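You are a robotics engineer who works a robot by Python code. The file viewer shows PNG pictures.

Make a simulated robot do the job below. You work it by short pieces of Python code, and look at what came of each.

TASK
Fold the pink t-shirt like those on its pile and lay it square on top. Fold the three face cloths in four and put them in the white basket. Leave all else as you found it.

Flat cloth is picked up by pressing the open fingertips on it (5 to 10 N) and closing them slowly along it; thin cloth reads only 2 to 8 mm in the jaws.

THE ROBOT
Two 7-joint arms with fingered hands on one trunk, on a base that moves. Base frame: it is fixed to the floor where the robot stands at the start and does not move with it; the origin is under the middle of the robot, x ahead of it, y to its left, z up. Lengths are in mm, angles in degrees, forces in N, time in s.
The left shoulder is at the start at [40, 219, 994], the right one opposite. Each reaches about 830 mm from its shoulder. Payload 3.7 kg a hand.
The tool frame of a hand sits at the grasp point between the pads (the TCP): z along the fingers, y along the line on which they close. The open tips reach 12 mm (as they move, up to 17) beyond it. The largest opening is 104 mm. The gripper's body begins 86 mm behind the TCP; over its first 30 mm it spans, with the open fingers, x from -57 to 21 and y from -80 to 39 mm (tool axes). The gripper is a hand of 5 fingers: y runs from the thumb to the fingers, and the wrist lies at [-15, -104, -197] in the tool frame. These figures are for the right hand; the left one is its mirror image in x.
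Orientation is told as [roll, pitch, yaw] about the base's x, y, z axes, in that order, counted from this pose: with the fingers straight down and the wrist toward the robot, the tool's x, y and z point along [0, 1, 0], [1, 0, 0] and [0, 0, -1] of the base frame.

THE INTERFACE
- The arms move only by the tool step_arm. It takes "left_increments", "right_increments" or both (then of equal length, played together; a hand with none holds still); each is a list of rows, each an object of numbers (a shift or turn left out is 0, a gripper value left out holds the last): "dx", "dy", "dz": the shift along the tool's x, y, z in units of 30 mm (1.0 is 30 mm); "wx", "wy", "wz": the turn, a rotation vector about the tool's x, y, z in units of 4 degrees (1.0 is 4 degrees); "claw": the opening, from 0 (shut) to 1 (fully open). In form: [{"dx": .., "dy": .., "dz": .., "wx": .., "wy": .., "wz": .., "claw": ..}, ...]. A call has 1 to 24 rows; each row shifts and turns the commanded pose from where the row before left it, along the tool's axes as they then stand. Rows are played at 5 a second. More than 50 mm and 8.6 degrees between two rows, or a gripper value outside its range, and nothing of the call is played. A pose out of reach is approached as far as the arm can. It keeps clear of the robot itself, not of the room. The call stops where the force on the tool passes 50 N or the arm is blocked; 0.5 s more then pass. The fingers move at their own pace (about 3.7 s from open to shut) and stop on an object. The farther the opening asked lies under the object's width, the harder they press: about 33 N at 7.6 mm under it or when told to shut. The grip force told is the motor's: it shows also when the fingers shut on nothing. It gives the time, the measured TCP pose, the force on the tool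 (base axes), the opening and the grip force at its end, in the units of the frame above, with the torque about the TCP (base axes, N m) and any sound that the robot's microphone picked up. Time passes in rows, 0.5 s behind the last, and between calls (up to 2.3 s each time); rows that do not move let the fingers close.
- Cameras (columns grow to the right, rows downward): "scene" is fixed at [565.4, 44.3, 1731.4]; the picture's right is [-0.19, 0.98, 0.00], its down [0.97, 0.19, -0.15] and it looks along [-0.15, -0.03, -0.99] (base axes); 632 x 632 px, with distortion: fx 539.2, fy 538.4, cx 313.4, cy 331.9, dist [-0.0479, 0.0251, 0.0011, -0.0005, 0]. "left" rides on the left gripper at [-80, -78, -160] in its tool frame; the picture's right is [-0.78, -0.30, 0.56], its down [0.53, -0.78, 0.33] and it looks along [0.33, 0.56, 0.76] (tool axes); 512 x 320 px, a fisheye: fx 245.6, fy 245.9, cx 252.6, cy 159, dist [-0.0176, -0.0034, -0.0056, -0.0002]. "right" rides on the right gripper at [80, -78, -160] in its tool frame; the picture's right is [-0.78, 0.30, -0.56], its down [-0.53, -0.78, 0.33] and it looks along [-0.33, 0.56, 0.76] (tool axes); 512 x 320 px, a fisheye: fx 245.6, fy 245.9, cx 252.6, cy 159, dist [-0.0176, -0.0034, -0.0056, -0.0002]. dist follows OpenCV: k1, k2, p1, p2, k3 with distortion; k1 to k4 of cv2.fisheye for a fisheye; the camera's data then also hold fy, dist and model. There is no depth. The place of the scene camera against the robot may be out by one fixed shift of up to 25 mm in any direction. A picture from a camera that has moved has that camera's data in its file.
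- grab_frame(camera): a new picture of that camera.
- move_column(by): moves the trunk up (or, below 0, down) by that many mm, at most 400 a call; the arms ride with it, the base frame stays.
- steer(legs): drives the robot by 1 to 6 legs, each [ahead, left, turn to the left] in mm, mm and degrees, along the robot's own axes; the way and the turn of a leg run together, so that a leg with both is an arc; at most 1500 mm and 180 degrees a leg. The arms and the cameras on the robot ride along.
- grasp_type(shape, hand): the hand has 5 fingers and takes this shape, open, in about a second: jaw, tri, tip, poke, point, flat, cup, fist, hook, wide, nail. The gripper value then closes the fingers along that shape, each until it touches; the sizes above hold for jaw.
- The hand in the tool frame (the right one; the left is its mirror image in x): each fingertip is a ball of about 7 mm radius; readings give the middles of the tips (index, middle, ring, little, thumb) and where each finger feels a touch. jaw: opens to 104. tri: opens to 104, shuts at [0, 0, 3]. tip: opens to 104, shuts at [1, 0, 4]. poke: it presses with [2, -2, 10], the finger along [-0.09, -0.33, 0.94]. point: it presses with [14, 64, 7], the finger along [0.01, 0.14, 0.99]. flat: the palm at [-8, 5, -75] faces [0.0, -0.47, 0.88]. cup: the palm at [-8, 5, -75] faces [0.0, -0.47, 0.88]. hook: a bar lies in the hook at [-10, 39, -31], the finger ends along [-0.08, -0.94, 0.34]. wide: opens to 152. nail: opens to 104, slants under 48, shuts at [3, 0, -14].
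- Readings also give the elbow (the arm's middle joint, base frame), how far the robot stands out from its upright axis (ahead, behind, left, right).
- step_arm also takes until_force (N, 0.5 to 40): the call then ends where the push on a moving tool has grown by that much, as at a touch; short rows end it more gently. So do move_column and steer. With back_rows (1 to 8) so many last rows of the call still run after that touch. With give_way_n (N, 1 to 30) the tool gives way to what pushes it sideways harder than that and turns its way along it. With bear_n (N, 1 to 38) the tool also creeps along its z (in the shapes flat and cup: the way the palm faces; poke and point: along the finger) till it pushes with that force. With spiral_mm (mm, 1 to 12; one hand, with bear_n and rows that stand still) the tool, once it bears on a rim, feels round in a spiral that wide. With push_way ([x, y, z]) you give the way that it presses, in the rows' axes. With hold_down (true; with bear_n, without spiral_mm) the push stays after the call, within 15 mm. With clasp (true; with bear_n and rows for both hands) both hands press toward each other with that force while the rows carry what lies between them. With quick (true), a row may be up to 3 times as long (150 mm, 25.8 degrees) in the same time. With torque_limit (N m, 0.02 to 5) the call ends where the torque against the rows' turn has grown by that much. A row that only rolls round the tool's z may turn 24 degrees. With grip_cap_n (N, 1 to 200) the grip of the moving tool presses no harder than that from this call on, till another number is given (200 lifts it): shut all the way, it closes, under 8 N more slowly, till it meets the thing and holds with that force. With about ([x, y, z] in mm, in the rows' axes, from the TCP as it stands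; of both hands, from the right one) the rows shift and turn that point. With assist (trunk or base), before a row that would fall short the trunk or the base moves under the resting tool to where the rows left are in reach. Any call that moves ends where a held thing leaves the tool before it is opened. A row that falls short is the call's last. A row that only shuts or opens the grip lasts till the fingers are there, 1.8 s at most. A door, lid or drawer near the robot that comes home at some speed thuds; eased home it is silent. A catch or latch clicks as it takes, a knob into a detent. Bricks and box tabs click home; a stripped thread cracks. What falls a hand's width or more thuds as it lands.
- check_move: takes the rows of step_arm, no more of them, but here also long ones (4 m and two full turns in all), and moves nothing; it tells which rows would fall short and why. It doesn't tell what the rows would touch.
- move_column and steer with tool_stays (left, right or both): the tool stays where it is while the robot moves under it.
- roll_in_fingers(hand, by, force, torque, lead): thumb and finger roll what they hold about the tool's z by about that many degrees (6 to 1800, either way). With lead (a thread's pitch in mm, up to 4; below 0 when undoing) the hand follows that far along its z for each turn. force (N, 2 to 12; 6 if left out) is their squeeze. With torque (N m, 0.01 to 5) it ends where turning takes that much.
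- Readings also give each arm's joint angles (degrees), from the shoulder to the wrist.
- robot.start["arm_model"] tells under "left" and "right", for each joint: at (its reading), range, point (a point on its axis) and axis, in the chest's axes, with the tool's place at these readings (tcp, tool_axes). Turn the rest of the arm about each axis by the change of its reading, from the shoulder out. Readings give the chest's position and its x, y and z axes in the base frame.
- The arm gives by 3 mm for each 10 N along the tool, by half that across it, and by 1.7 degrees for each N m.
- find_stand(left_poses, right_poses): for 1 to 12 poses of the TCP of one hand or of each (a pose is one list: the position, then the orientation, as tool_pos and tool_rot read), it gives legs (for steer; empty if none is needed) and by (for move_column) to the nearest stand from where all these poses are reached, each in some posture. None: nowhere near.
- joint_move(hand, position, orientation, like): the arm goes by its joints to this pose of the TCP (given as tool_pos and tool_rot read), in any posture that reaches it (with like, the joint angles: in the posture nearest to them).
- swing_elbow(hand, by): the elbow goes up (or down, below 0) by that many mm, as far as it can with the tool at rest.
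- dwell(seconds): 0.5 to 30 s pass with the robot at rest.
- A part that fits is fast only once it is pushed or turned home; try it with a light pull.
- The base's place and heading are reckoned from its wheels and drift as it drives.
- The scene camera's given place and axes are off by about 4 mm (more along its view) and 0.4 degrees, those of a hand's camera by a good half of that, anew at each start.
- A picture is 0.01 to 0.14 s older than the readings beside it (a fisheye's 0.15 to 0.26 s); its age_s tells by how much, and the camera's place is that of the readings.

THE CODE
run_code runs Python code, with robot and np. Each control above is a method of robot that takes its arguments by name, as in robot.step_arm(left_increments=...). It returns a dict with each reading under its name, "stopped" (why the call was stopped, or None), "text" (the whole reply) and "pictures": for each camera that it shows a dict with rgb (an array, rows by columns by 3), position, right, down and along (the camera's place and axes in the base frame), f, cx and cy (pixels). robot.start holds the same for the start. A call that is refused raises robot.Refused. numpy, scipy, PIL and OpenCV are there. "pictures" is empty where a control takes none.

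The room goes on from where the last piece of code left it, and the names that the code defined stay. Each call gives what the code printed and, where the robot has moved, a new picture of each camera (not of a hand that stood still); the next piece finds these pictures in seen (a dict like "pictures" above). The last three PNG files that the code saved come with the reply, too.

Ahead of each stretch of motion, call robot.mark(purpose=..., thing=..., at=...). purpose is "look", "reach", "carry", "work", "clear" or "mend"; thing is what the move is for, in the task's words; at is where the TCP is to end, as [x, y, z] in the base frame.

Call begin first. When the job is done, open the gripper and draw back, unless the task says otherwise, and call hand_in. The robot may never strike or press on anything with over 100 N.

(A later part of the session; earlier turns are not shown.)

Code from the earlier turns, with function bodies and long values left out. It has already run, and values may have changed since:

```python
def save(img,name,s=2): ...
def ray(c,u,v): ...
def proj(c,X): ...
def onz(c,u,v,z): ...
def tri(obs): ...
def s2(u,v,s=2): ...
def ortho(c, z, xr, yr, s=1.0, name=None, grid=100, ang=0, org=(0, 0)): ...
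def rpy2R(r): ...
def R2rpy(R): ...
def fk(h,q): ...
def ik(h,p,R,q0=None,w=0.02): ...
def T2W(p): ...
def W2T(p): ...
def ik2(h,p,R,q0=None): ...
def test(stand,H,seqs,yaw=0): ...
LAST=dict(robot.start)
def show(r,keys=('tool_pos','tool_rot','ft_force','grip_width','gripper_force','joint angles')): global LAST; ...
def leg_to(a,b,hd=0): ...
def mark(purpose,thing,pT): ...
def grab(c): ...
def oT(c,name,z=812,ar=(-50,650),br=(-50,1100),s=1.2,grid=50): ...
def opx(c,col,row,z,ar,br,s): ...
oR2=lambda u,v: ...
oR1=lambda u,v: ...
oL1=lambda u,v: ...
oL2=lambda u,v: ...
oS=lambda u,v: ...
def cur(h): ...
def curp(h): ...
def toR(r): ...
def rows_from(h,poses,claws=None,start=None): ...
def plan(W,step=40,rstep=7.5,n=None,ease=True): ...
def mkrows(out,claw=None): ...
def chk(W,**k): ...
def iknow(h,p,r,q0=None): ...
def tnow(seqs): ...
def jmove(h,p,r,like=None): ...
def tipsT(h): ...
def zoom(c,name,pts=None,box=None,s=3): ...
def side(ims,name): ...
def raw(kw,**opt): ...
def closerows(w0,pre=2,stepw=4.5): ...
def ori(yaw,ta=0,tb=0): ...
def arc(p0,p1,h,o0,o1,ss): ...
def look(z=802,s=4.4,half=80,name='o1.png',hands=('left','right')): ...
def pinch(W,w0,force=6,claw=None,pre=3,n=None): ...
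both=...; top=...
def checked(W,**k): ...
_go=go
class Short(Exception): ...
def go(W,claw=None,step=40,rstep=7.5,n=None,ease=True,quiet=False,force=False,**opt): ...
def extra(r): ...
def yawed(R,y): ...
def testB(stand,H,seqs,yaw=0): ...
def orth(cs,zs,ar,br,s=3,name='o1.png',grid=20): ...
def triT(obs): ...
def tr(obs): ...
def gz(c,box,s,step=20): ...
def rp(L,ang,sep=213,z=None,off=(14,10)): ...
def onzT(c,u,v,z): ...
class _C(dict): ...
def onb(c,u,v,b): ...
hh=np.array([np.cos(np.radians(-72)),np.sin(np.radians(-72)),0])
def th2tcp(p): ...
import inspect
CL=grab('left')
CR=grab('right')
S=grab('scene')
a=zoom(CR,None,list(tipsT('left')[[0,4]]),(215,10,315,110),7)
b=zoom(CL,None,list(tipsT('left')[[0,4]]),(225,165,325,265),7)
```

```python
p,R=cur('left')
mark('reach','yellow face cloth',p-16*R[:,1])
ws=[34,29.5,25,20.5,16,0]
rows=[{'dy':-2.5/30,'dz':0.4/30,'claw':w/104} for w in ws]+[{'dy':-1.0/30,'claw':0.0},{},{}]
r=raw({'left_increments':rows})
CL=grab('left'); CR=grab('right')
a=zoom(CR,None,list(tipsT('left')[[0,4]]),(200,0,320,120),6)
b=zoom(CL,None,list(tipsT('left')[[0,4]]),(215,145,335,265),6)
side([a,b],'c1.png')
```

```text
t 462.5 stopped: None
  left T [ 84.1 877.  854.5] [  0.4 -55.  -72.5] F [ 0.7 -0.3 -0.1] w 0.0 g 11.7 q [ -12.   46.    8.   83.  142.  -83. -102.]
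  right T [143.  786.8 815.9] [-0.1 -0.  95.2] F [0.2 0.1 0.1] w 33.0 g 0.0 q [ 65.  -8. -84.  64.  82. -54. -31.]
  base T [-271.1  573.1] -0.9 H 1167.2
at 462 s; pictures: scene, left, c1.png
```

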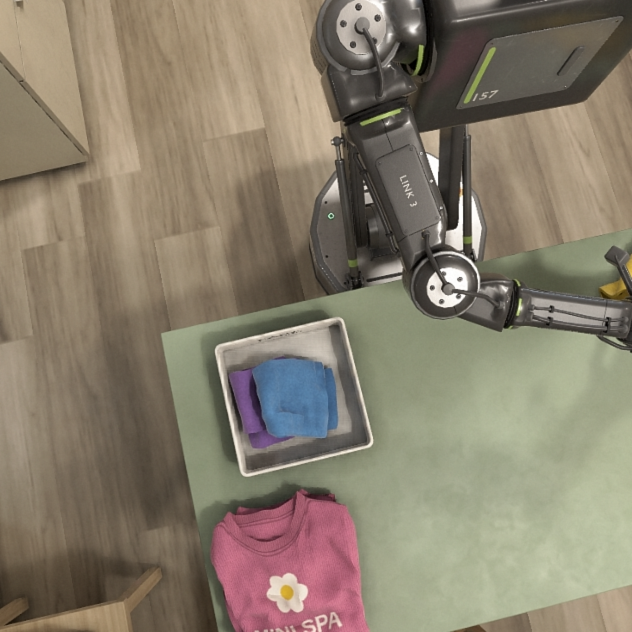

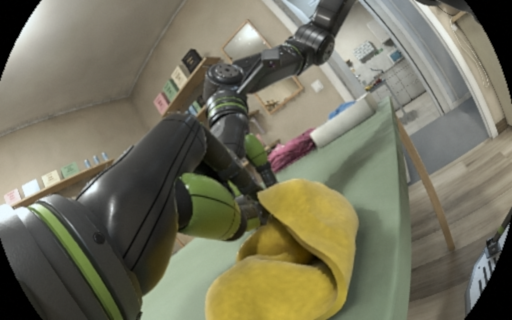

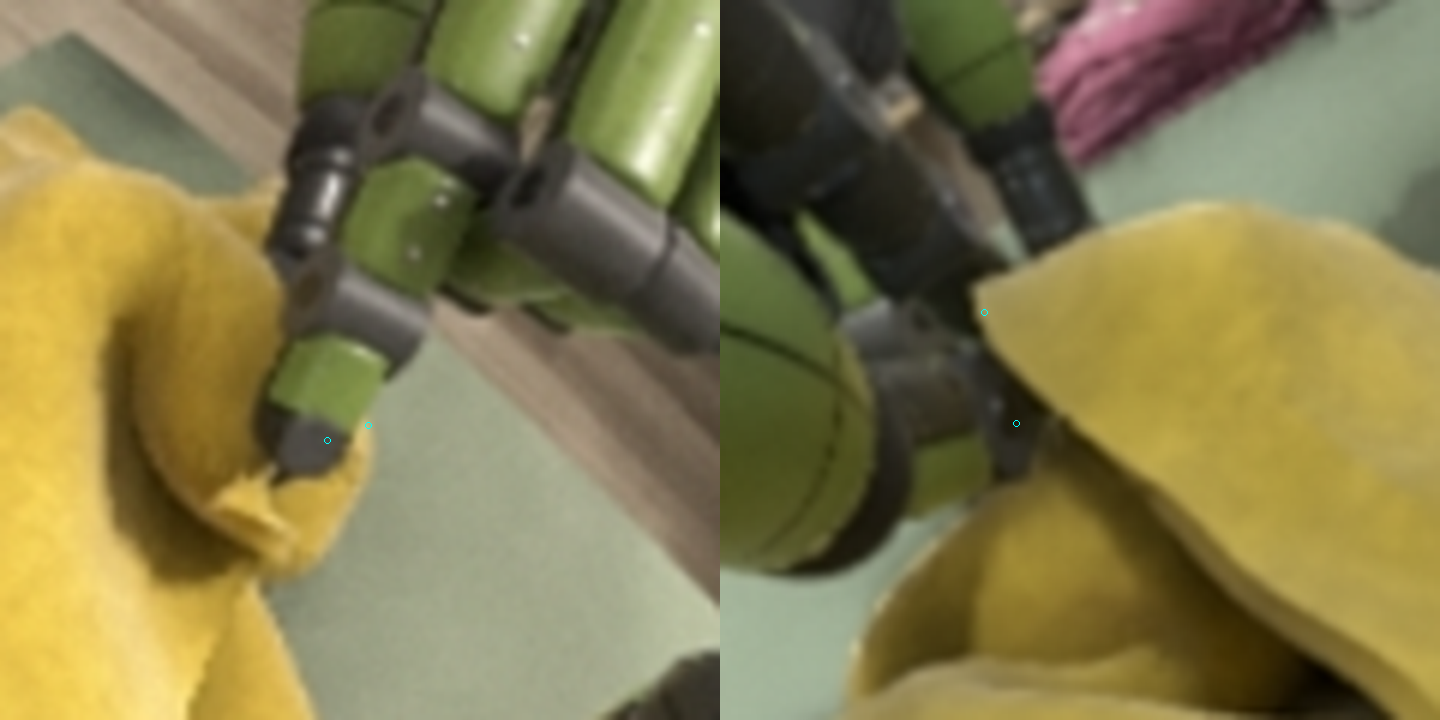

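```python
gz(CR,(150,0,310,200),6,10).save('c1.png')
gz(CL,(190,150,380,320),6,10).save('c2.png')
print(tipsT('left'))
print(W2T(CL['position']),W2T(CR['position']))
```

```text
[[ 85.34390154 868.43500985 857.57359434]
 [ 80.08985091 918.80616208 877.66841892]
 [ 92.54840323 931.64175749 880.19862932]
 [102.07041944 940.85650885 883.73692903]
 [ 83.6311894  877.85987459 843.8412041 ]]
[ -46.21786088 1019.23696918  881.9       ] [ 69.38684816 700.92424363 975.8       ]
at 462 s; pictures: c1.png, c2.png
```

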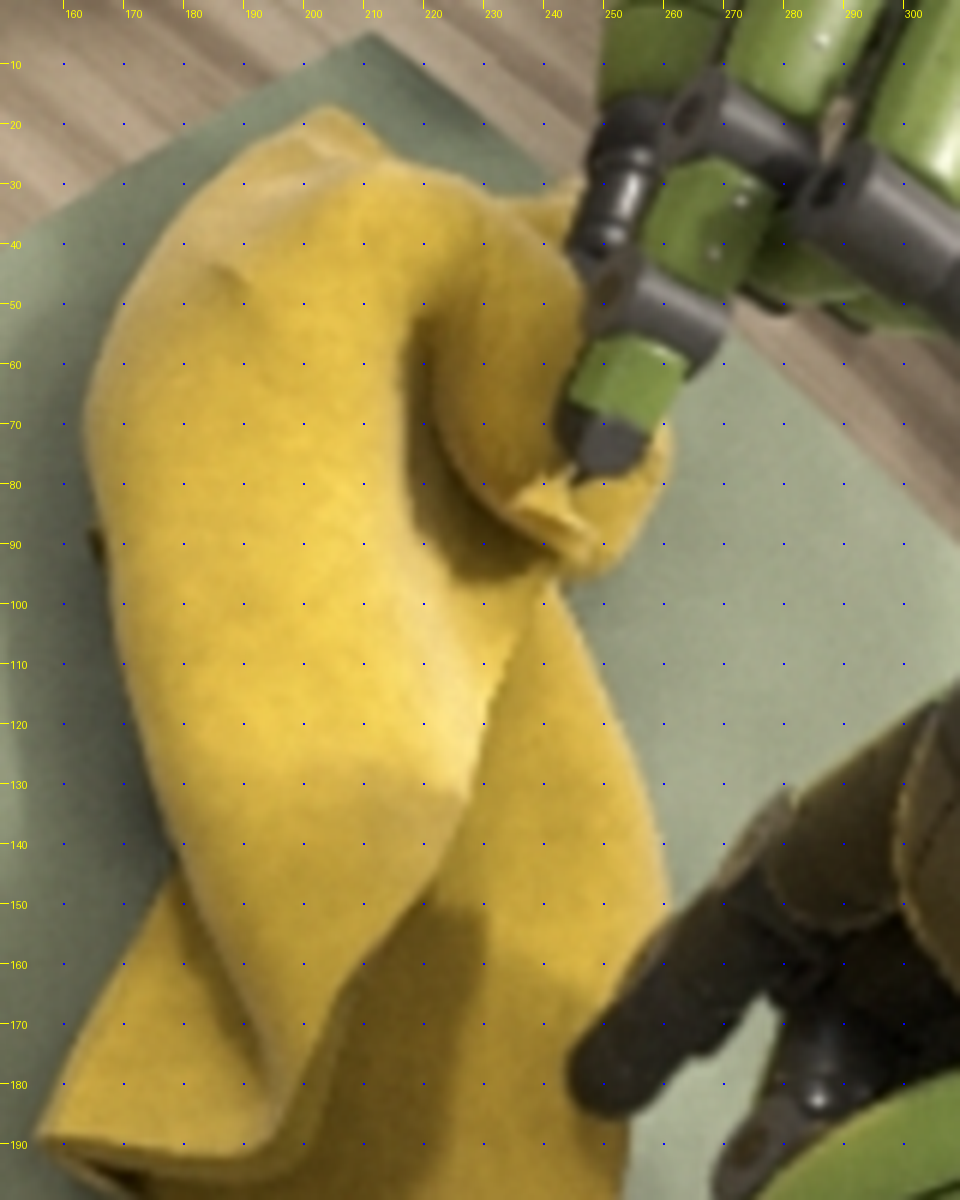

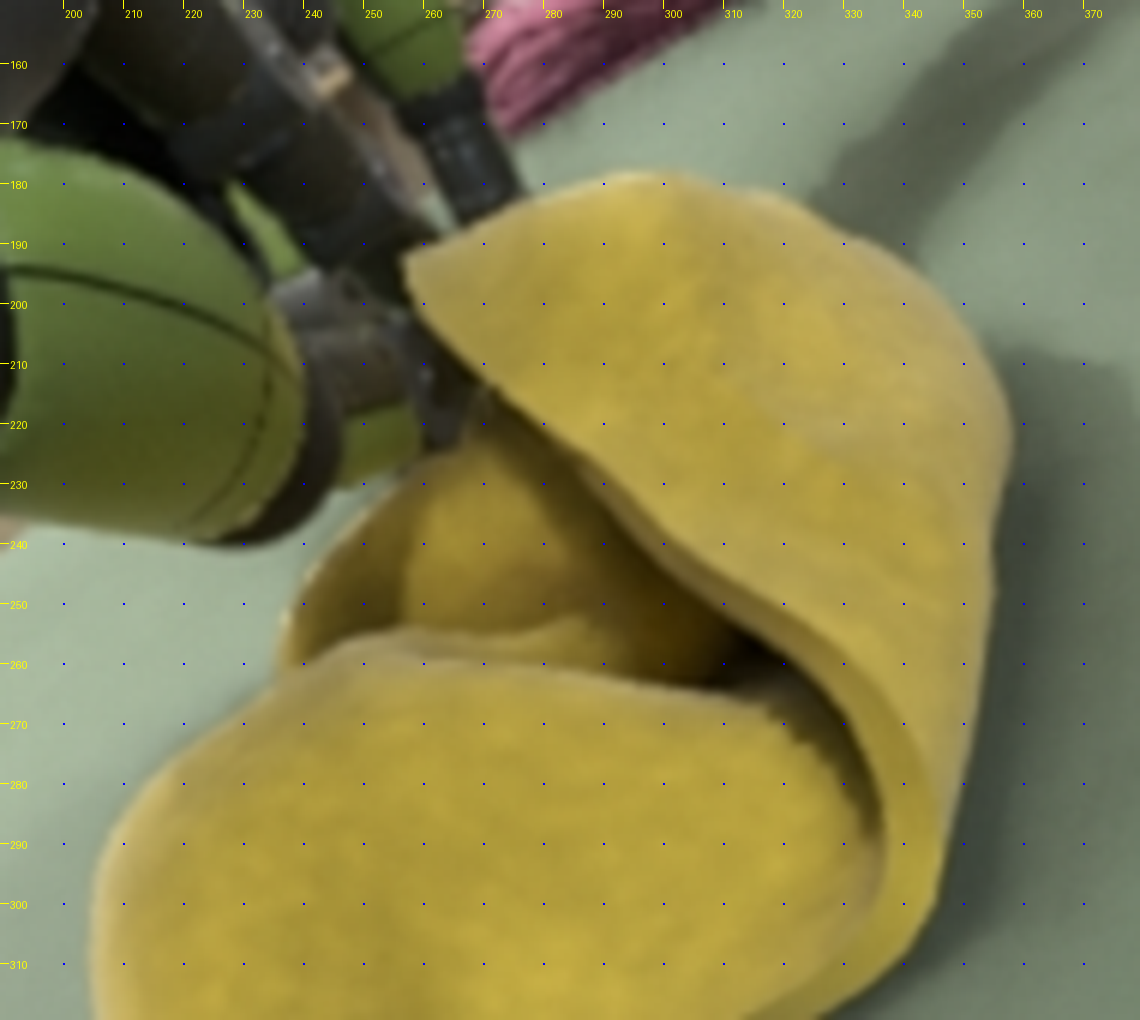

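```python
look(z=802,s=5.5,half=70,hands=('right',))
print(LAST['left_fingertips'], {k:LAST[k] for k in LAST if 'touch' in k or 'feel' in k})
print([k for k in LAST.keys()])
```

```text
[[-1.4, 7.4, 5.2], [9.1, -4.6, -46.9], [24.9, -7.4, -55.2], [36.8, -7.9, -62.0], [-0.2, -9.3, 5.3]] {'right_touch': [[4.2, 8.6, 11.2], None, None, None, [3.6, -10.9, 10.7]]}
['stopped', 'text', 'time_s', 'left_tool_pos', 'left_tool_rot', 'left_ft_force', 'left_wrist_torque', 'left_grip_width', 'left_gripper_force', 'left_shape', 'left_fingertips', 'left_joint angles', 'left_elbow', 'right_tool_pos', 'right_tool_rot', 'right_ft_force', 'right_wrist_torque', 'right_grip_width', 'right_gripper_force', 'right_shape', 'right_fingertips', 'right_joint angles', 'right_elbow', 'trunk travel left (down, up)', 'robot x, y, heading', 'stands out', 'chest position', 'chest axes', 'pictures', 'arm_model', "left joints allow a turn about the tool's z of", "right joints allow a turn about the tool's z of", 'left_mean force', 'right_mean force', 'left hand out of reach, approached as far as the arm can', 'right_touch', 'stopped in row 8 (right hand)']
at 462 s; pictures: o1.png
```

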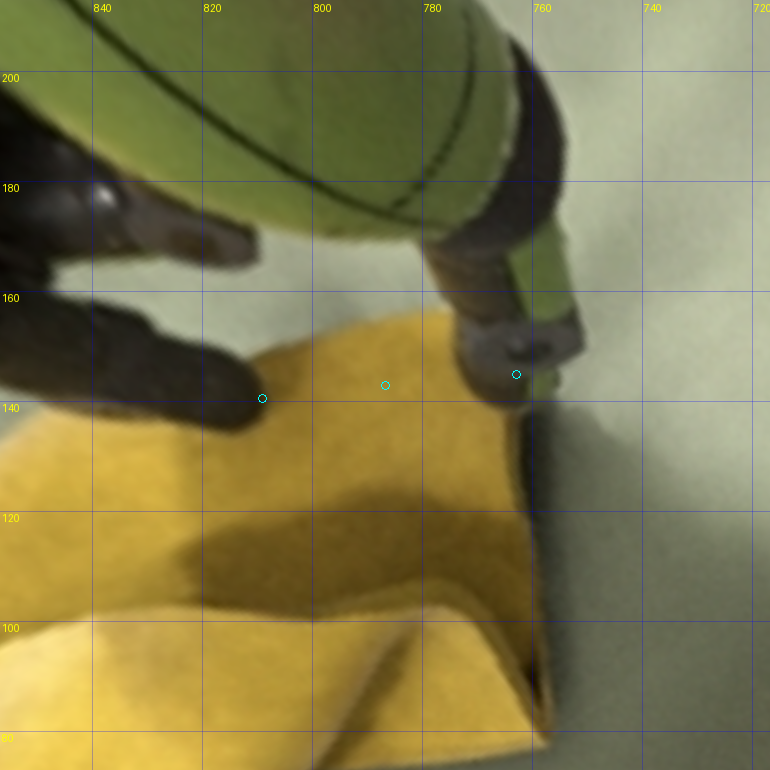

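```python
mark('reach','yellow face cloth',(140,789,809))
go({'right':[((140.5,789,814),yawed(ori(0,0,0),99))]},n=1,quiet=True)
r=raw({'right_increments':closerows(33,pre=3,stepw=4.5)},bear_n=7)
both('c1.png')
```

```text
t 466.1 stopped: None
  left T [ 84.  876.9 854.7] [  0.4 -55.  -72.6] F [ 0.7 -0.4 -0.2] w 0.0 g 12.1 q [ -12.   46.    8.   83.  142.  -83. -102.]
  right T [140.3 791.3 807.9] [-0.1 -0.3 98.7] F [ 0.9 -0.   7.2] w 12.3 g 12.1 q [ 64. -10. -84.  60.  84. -55. -38.]
  base T [-271.1  573.2] -0.9 H 1167.2
at 466 s; pictures: scene, right, c1.png
```

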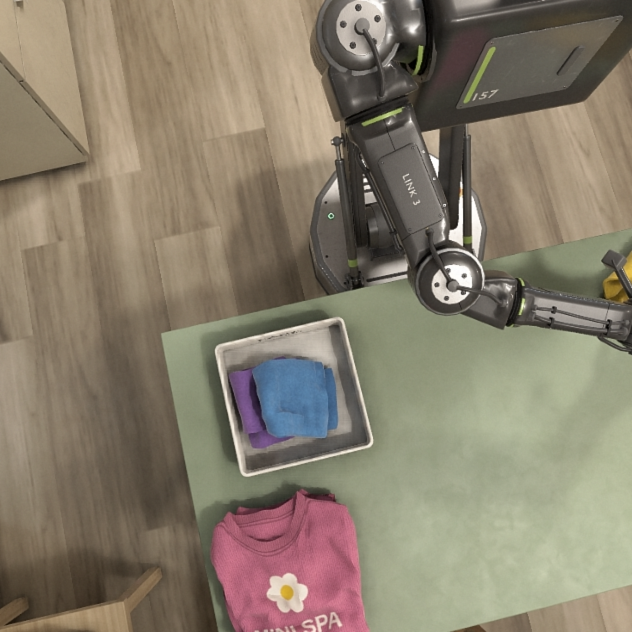

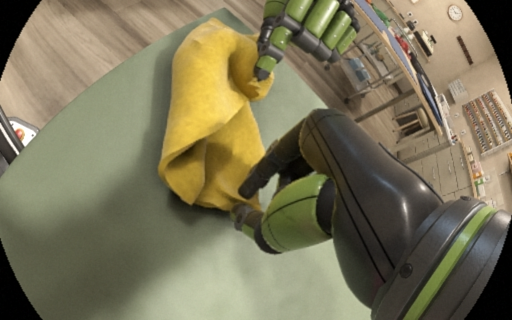

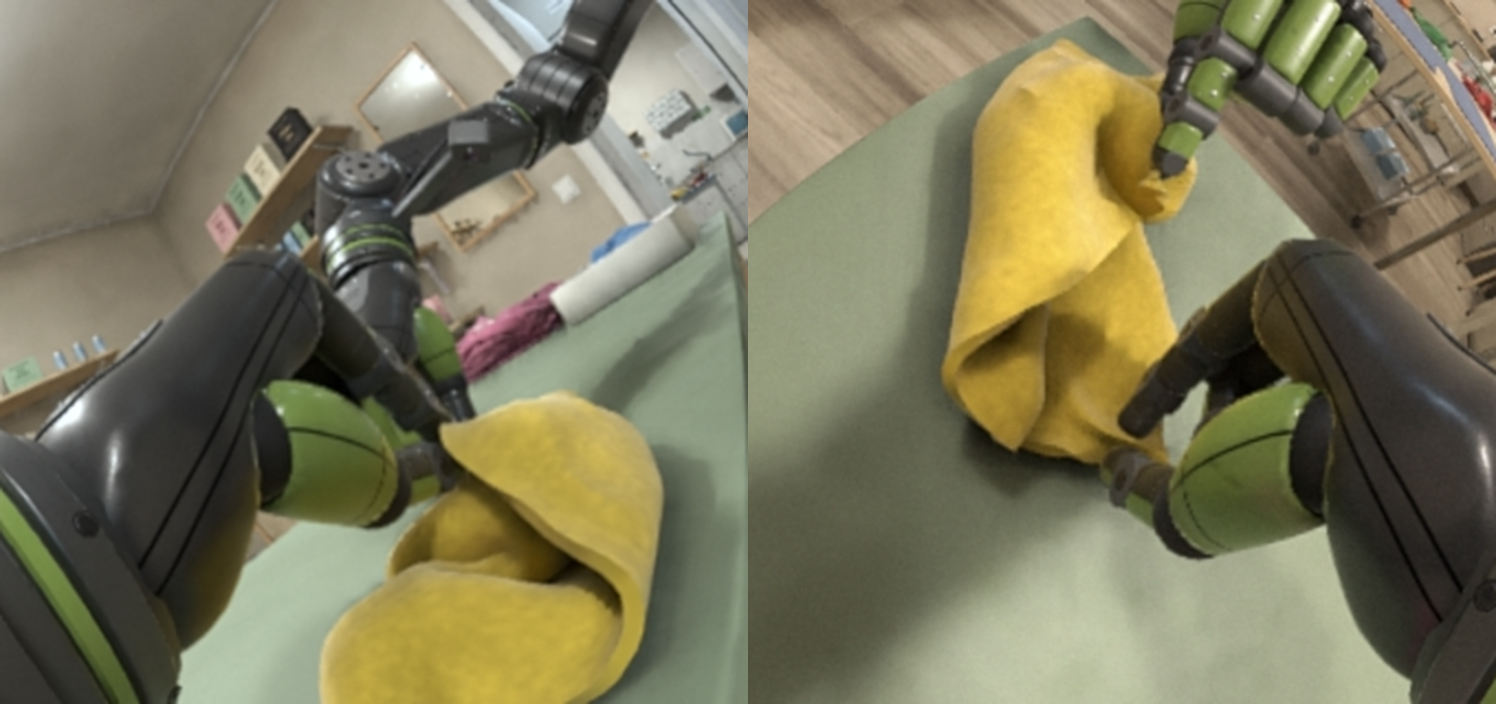

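```python
pl,Rl_=cur('left'); pr,Rr_=cur('right')
mark('carry','yellow face cloth',(90,885,885))
go({'left':[(pl+np.array([6,6,28]),Rl_)],'right':[(pr+np.array([2,-8,22]),Rr_)]},step=8)
both('c1.png')
```

```text
t 467.6 stopped: None
  left T [ 90.  883.2 882.3] [  0.5 -55.  -72.6] F [ 0.5 -0.1 -0.7] w 0.0 g 12.1 q [-12.  49.  10.  86. 143. -82. -98.]
  right T [143.  781.5 826.3] [ 0.   0.1 98.6] F [0.4 0.1 0.2] w 9.4 g 12.2 q [ 68.  -7. -86.  64.  88. -54. -35.]
  base T [-271.1  573.1] -0.9 H 1166.4
at 468 s; pictures: scene, right, left, c1.png
```

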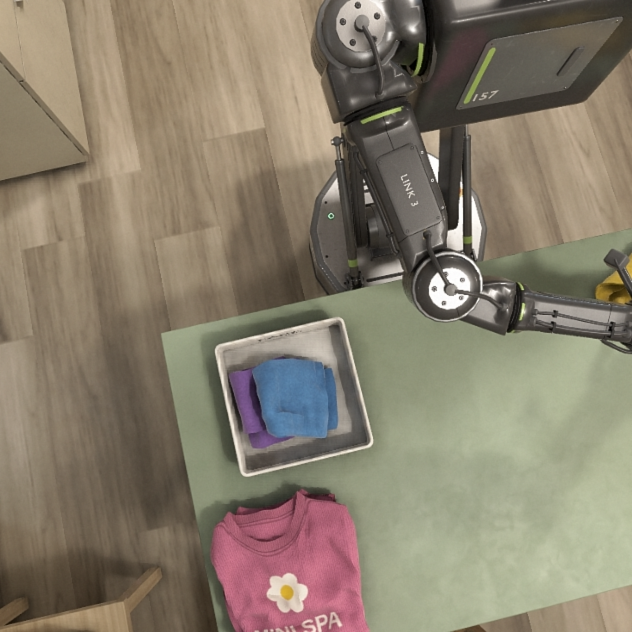

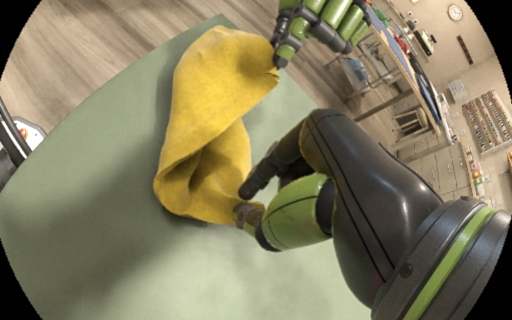

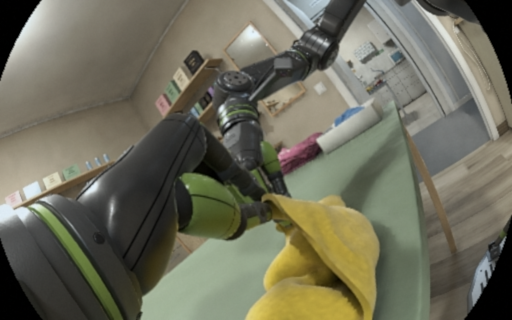

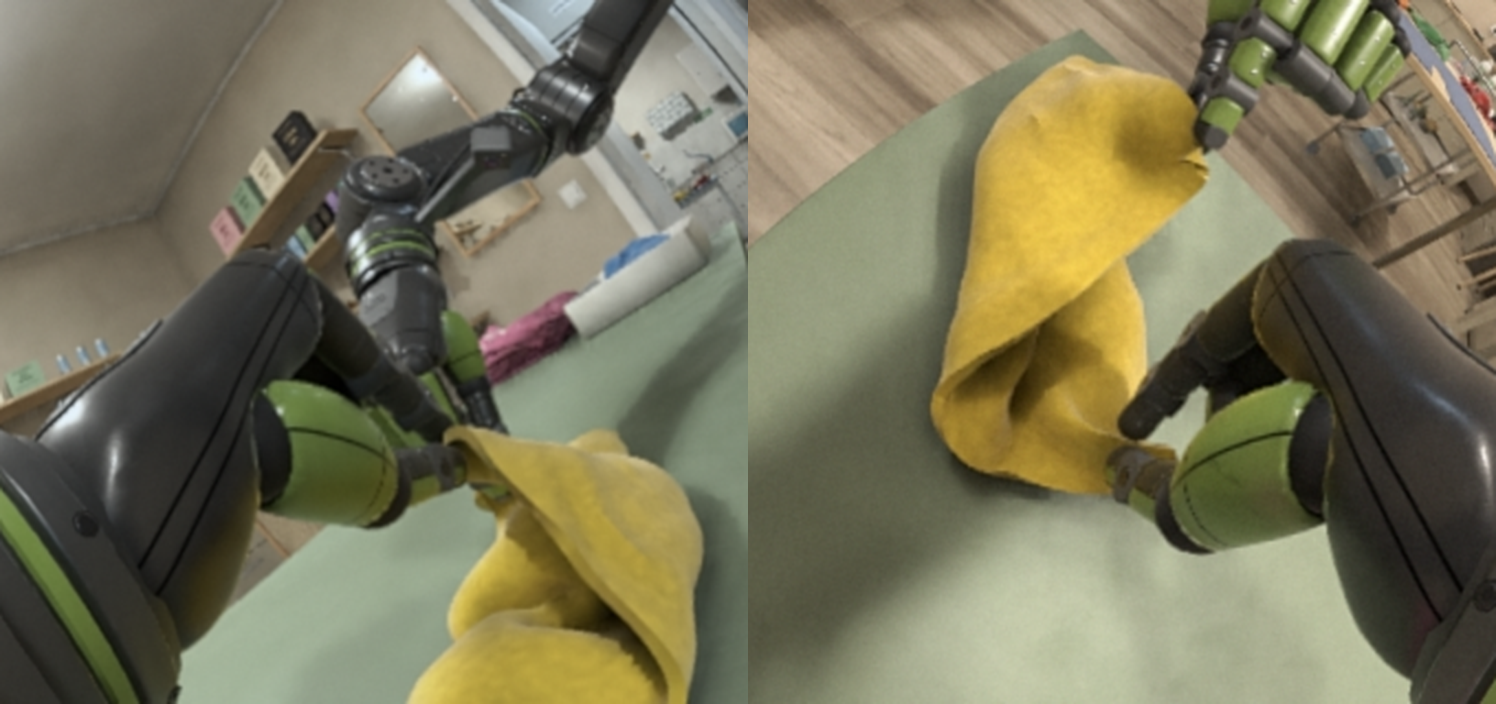

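```python
a=zoom(CR,None,None,(215,10,325,120),6)
b=zoom(CL,None,None,(215,150,325,260),6)
side([a,b],'c1.png')
print(LAST['left_fingertips'])
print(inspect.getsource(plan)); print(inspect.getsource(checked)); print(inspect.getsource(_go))
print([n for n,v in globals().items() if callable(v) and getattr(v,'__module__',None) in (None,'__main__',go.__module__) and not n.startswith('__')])
```

```text
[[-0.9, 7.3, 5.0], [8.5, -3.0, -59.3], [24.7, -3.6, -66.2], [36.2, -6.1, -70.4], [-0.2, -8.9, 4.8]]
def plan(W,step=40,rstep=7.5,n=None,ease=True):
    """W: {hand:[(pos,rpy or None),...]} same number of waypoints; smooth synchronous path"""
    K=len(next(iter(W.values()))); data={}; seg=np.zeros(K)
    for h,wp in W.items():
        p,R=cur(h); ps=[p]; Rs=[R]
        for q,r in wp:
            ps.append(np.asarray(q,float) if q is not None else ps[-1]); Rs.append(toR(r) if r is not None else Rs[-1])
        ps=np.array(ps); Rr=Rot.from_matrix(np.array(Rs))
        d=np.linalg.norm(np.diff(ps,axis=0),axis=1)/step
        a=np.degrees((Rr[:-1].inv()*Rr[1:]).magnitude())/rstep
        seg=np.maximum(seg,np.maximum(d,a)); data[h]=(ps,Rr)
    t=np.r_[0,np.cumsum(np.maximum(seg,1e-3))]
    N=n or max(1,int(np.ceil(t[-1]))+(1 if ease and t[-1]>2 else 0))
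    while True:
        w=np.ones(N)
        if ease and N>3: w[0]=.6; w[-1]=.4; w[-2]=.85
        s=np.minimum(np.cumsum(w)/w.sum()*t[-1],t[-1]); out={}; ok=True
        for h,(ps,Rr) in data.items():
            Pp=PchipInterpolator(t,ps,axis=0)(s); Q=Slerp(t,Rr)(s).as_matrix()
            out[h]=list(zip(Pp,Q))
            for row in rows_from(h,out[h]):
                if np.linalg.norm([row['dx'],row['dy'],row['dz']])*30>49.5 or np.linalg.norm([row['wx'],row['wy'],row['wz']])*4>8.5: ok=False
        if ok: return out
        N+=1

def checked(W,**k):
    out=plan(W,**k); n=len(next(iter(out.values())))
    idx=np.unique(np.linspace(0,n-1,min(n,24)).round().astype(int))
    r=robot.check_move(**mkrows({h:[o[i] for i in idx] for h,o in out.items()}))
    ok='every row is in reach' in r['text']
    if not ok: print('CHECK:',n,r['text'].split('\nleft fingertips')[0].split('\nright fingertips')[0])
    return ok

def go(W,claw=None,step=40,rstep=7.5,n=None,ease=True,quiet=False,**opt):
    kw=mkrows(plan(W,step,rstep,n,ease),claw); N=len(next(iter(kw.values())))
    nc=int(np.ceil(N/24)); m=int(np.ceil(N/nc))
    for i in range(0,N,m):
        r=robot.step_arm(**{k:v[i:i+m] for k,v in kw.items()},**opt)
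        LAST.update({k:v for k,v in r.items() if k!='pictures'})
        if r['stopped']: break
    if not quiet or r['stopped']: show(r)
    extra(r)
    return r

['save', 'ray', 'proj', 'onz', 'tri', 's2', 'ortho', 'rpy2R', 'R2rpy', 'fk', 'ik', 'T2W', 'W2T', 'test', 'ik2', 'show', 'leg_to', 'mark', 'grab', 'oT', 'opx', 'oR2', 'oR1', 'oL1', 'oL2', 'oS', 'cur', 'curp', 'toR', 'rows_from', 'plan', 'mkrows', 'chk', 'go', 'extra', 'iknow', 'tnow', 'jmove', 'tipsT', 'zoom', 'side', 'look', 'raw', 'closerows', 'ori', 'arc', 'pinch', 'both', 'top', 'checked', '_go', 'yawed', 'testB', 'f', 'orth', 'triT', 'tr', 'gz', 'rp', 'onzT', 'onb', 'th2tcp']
at 468 s; pictures: c1.png
```

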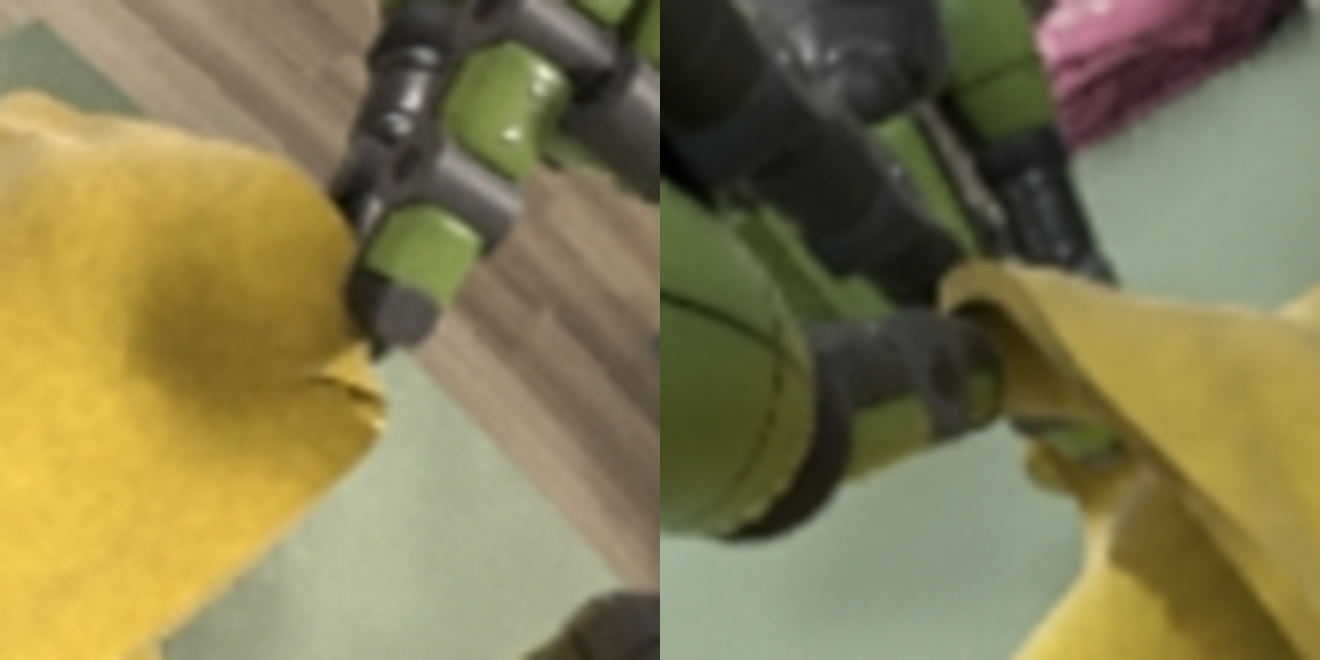

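```python
Lq=lambda y,t: yawed(ori(0,0,-t),y)
Rq=lambda y,t=0: yawed(ori(0,0,-t),y)
W={'left':[((102,880,950),Lq(-72,55)),((128,805,1040),Lq(-68,52)),((150,680,1075),Lq(-62,48))],
   'right':[((135,725,912),Rq(75)),((120,603,1035),Rq(42,10)),((136,466,1075),Rq(15,20))]}
print(checked(W,step=22,rstep=5))
W2={'left':W['left']+[((200,670,1000),Lq(-60,48)),((330,670,890),Lq(-58,48)),((400,670,840),Lq(-58,48))],
    'right':W['right']+[((186,456,1000),Rq(15,15)),((316,456,885),Rq(15,10)),((386,456,830),Rq(15,10))]}
print(checked(W2,step=22,rstep=5))
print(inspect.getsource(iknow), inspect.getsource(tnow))
```

```text
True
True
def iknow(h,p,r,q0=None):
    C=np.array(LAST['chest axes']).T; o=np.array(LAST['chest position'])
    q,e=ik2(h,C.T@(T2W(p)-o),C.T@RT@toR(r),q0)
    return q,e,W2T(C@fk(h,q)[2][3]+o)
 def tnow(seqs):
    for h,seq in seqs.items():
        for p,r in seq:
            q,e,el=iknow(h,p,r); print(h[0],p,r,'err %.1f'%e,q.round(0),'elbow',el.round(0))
at 468 s; pictures: scene
```

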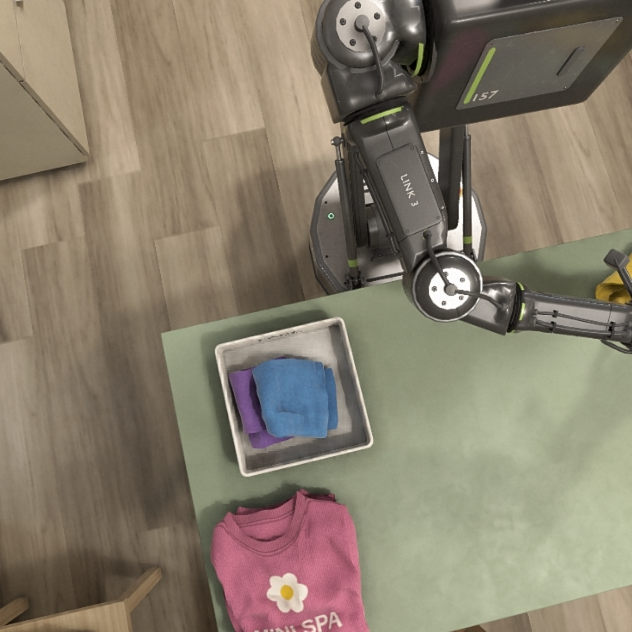

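```python
mark('carry','yellow face cloth',(150,680,1075))
go(W,step=20,rstep=5)
both('c1.png')
```

```text
t 473.5 stopped: None
  left T [ 150.9  680.  1074.3] [ -0.2 -48.2 -61.7] F [ 0.4  0.  -0.4] w 0.0 g 12.0 q [ 30.  67. -29. 128. 111. -23. -33.]
  right T [ 137.5  466.3 1075.2] [ -0.  -20.1  15.2] F [-0.2 -0.   0. ] w 9.0 g 12.0 q [ 87.  50. -70. 144.  47. -88.  74.]
  base T [-271.1  573.2] -0.9 H 1165.8
at 474 s; pictures: scene, right, left, c1.png
```

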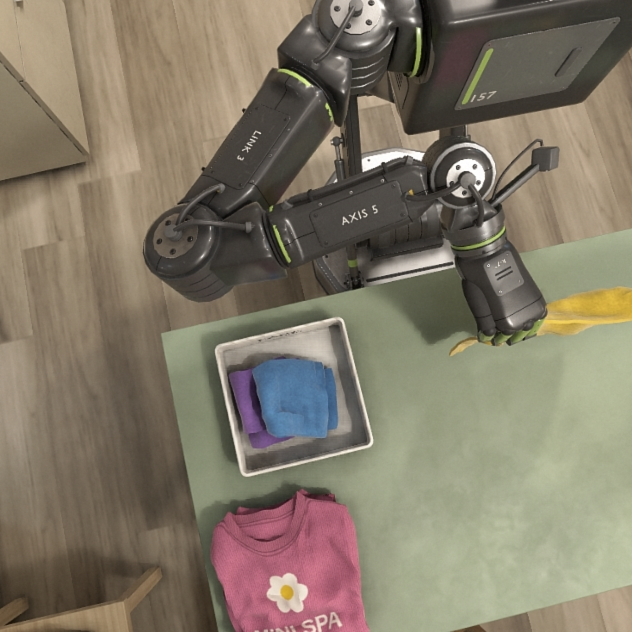

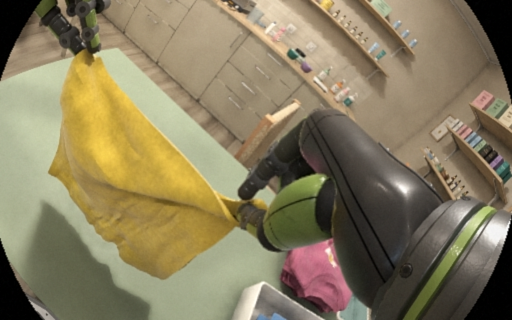

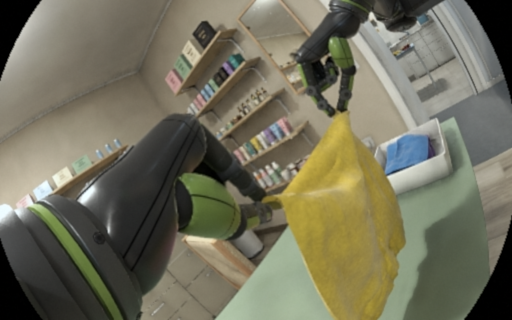

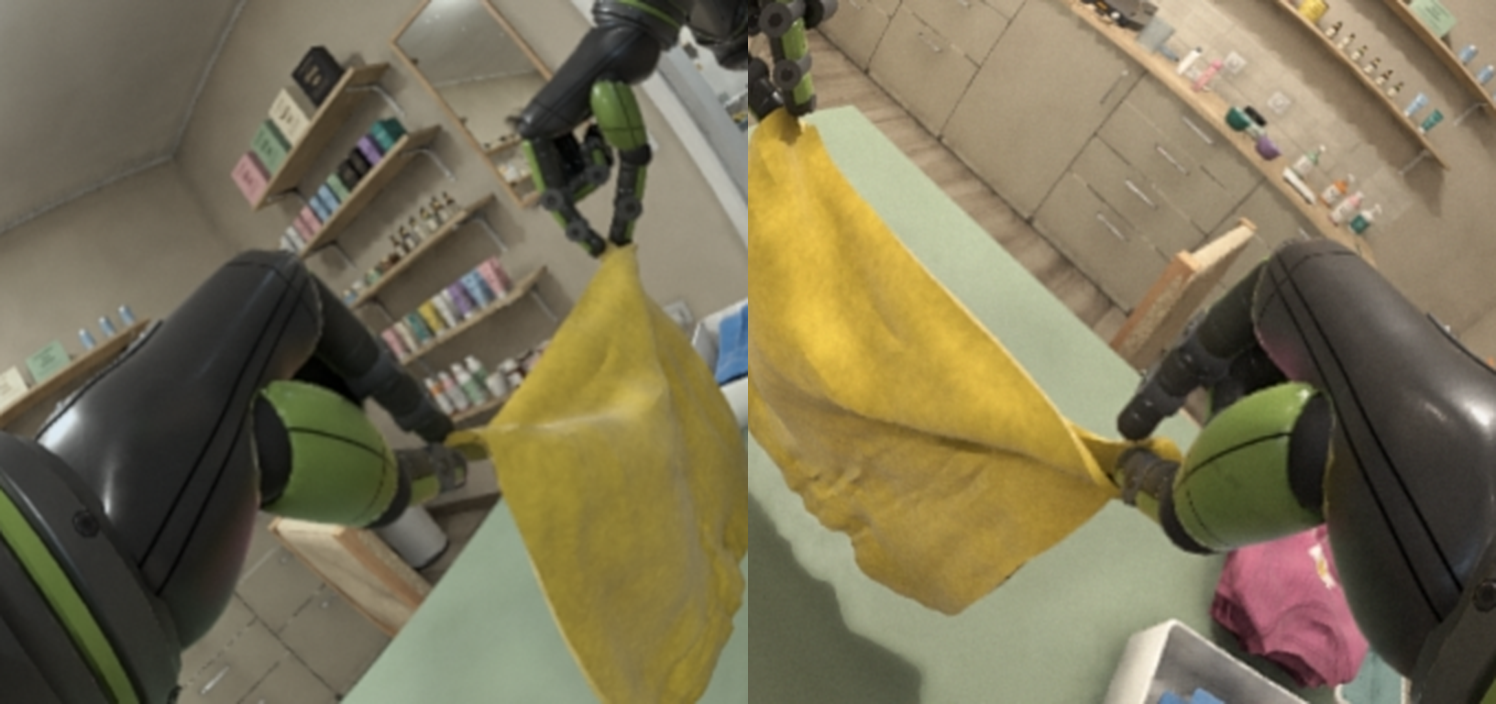

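```python
W2={'left':[((170,680,1022),Lq(-61,47)),((280,680,925),Lq(-58,45)),((365,681,855),Lq(-56,43)),((410,682,832),Lq(-55,42))],
    'right':[((156,466,1022),Rq(15,18)),((266,465,923),Rq(13,15)),((351,464,851),Rq(12,13)),((396,463,825),Rq(12,12))]}
mark('work','yellow face cloth',(410,682,832))
go(W2,step=24,rstep=5)
both('c1.png'); top()
```

```text
t 478.5 stopped: None
  left T [409.9 683.  832.5] [  0.7 -41.7 -55.4] F [ 0.3 -0.1 -0.6] w 0.0 g 11.8 q [ 48.  17. -29.  39. 115. -50. -93.]
  right T [394.9 462.9 824.4] [ -0.  -12.4  12.2] F [-0.  -0.1  0.1] w 8.6 g 12.1 q [ 69.  26. -86.  71.  34. -41.  54.]
  base T [-271.1  573.1] -0.9 H 1167.5
at 479 s; pictures: scene, right, left, c1.png, o1.png
```

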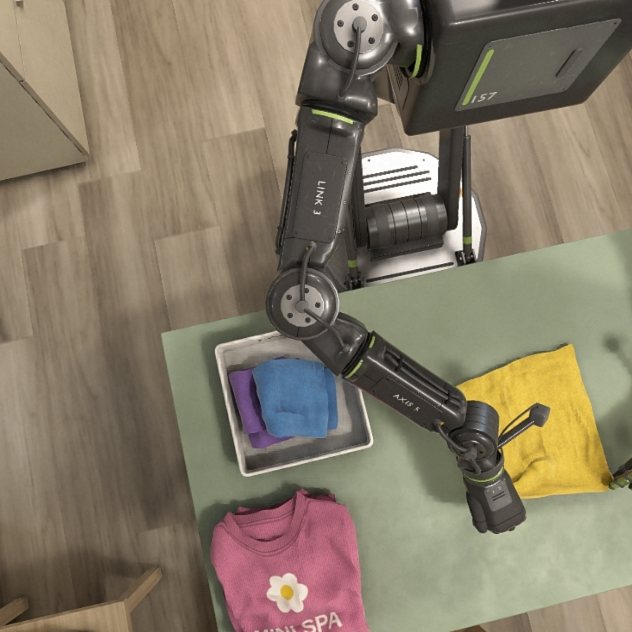

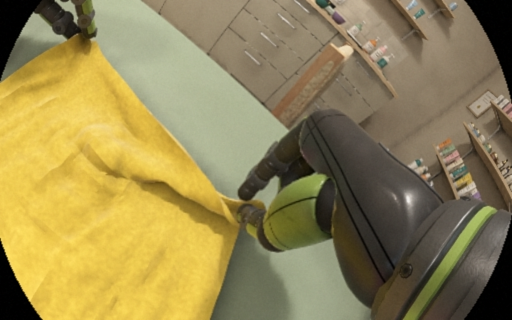

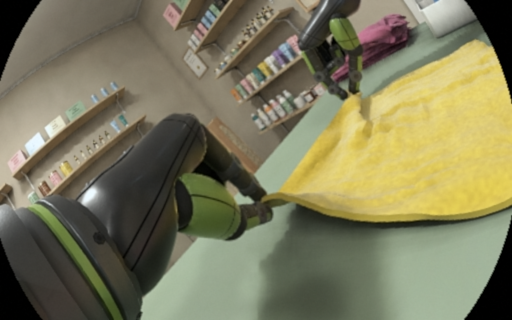

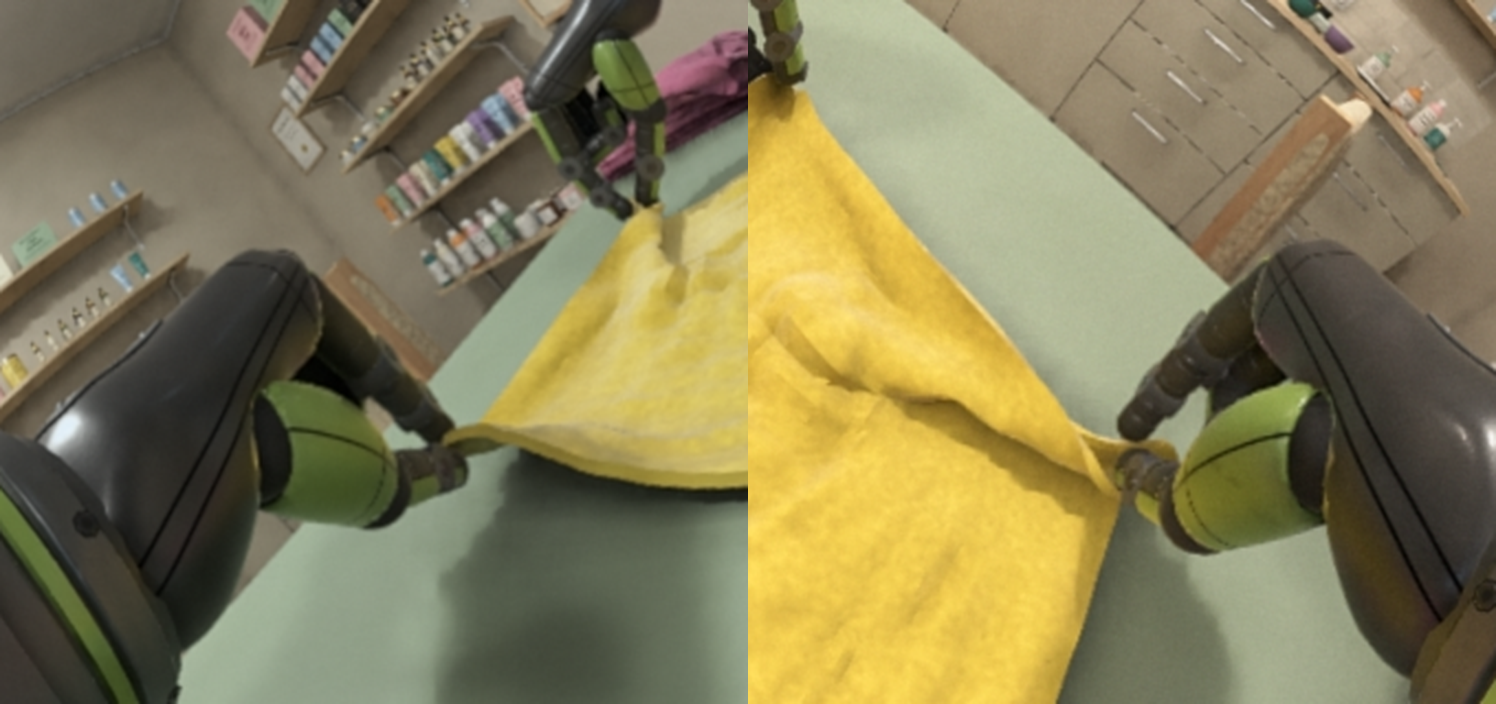

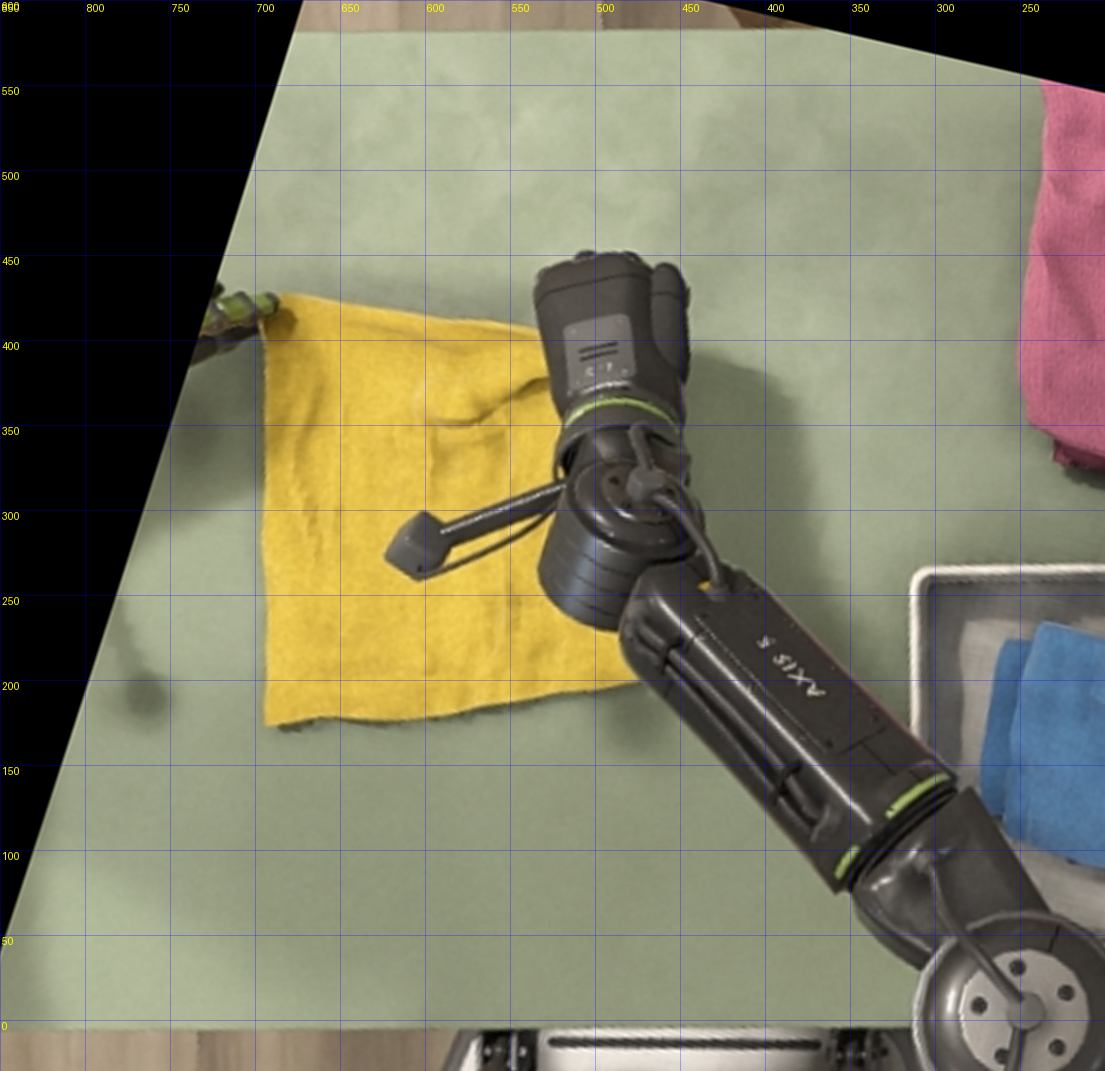

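```python
orth([S,CL,CR],[803],(140,460),(420,740),s=1.9,name='o1.png',grid=20)
gz(CL,(330,20,512,130),6,10).save('c1.png')
gz(S,(440,330,632,520),5,10).save('c2.png')
```

```text
at 479 s; pictures: o1.png, c1.png, c2.png
```

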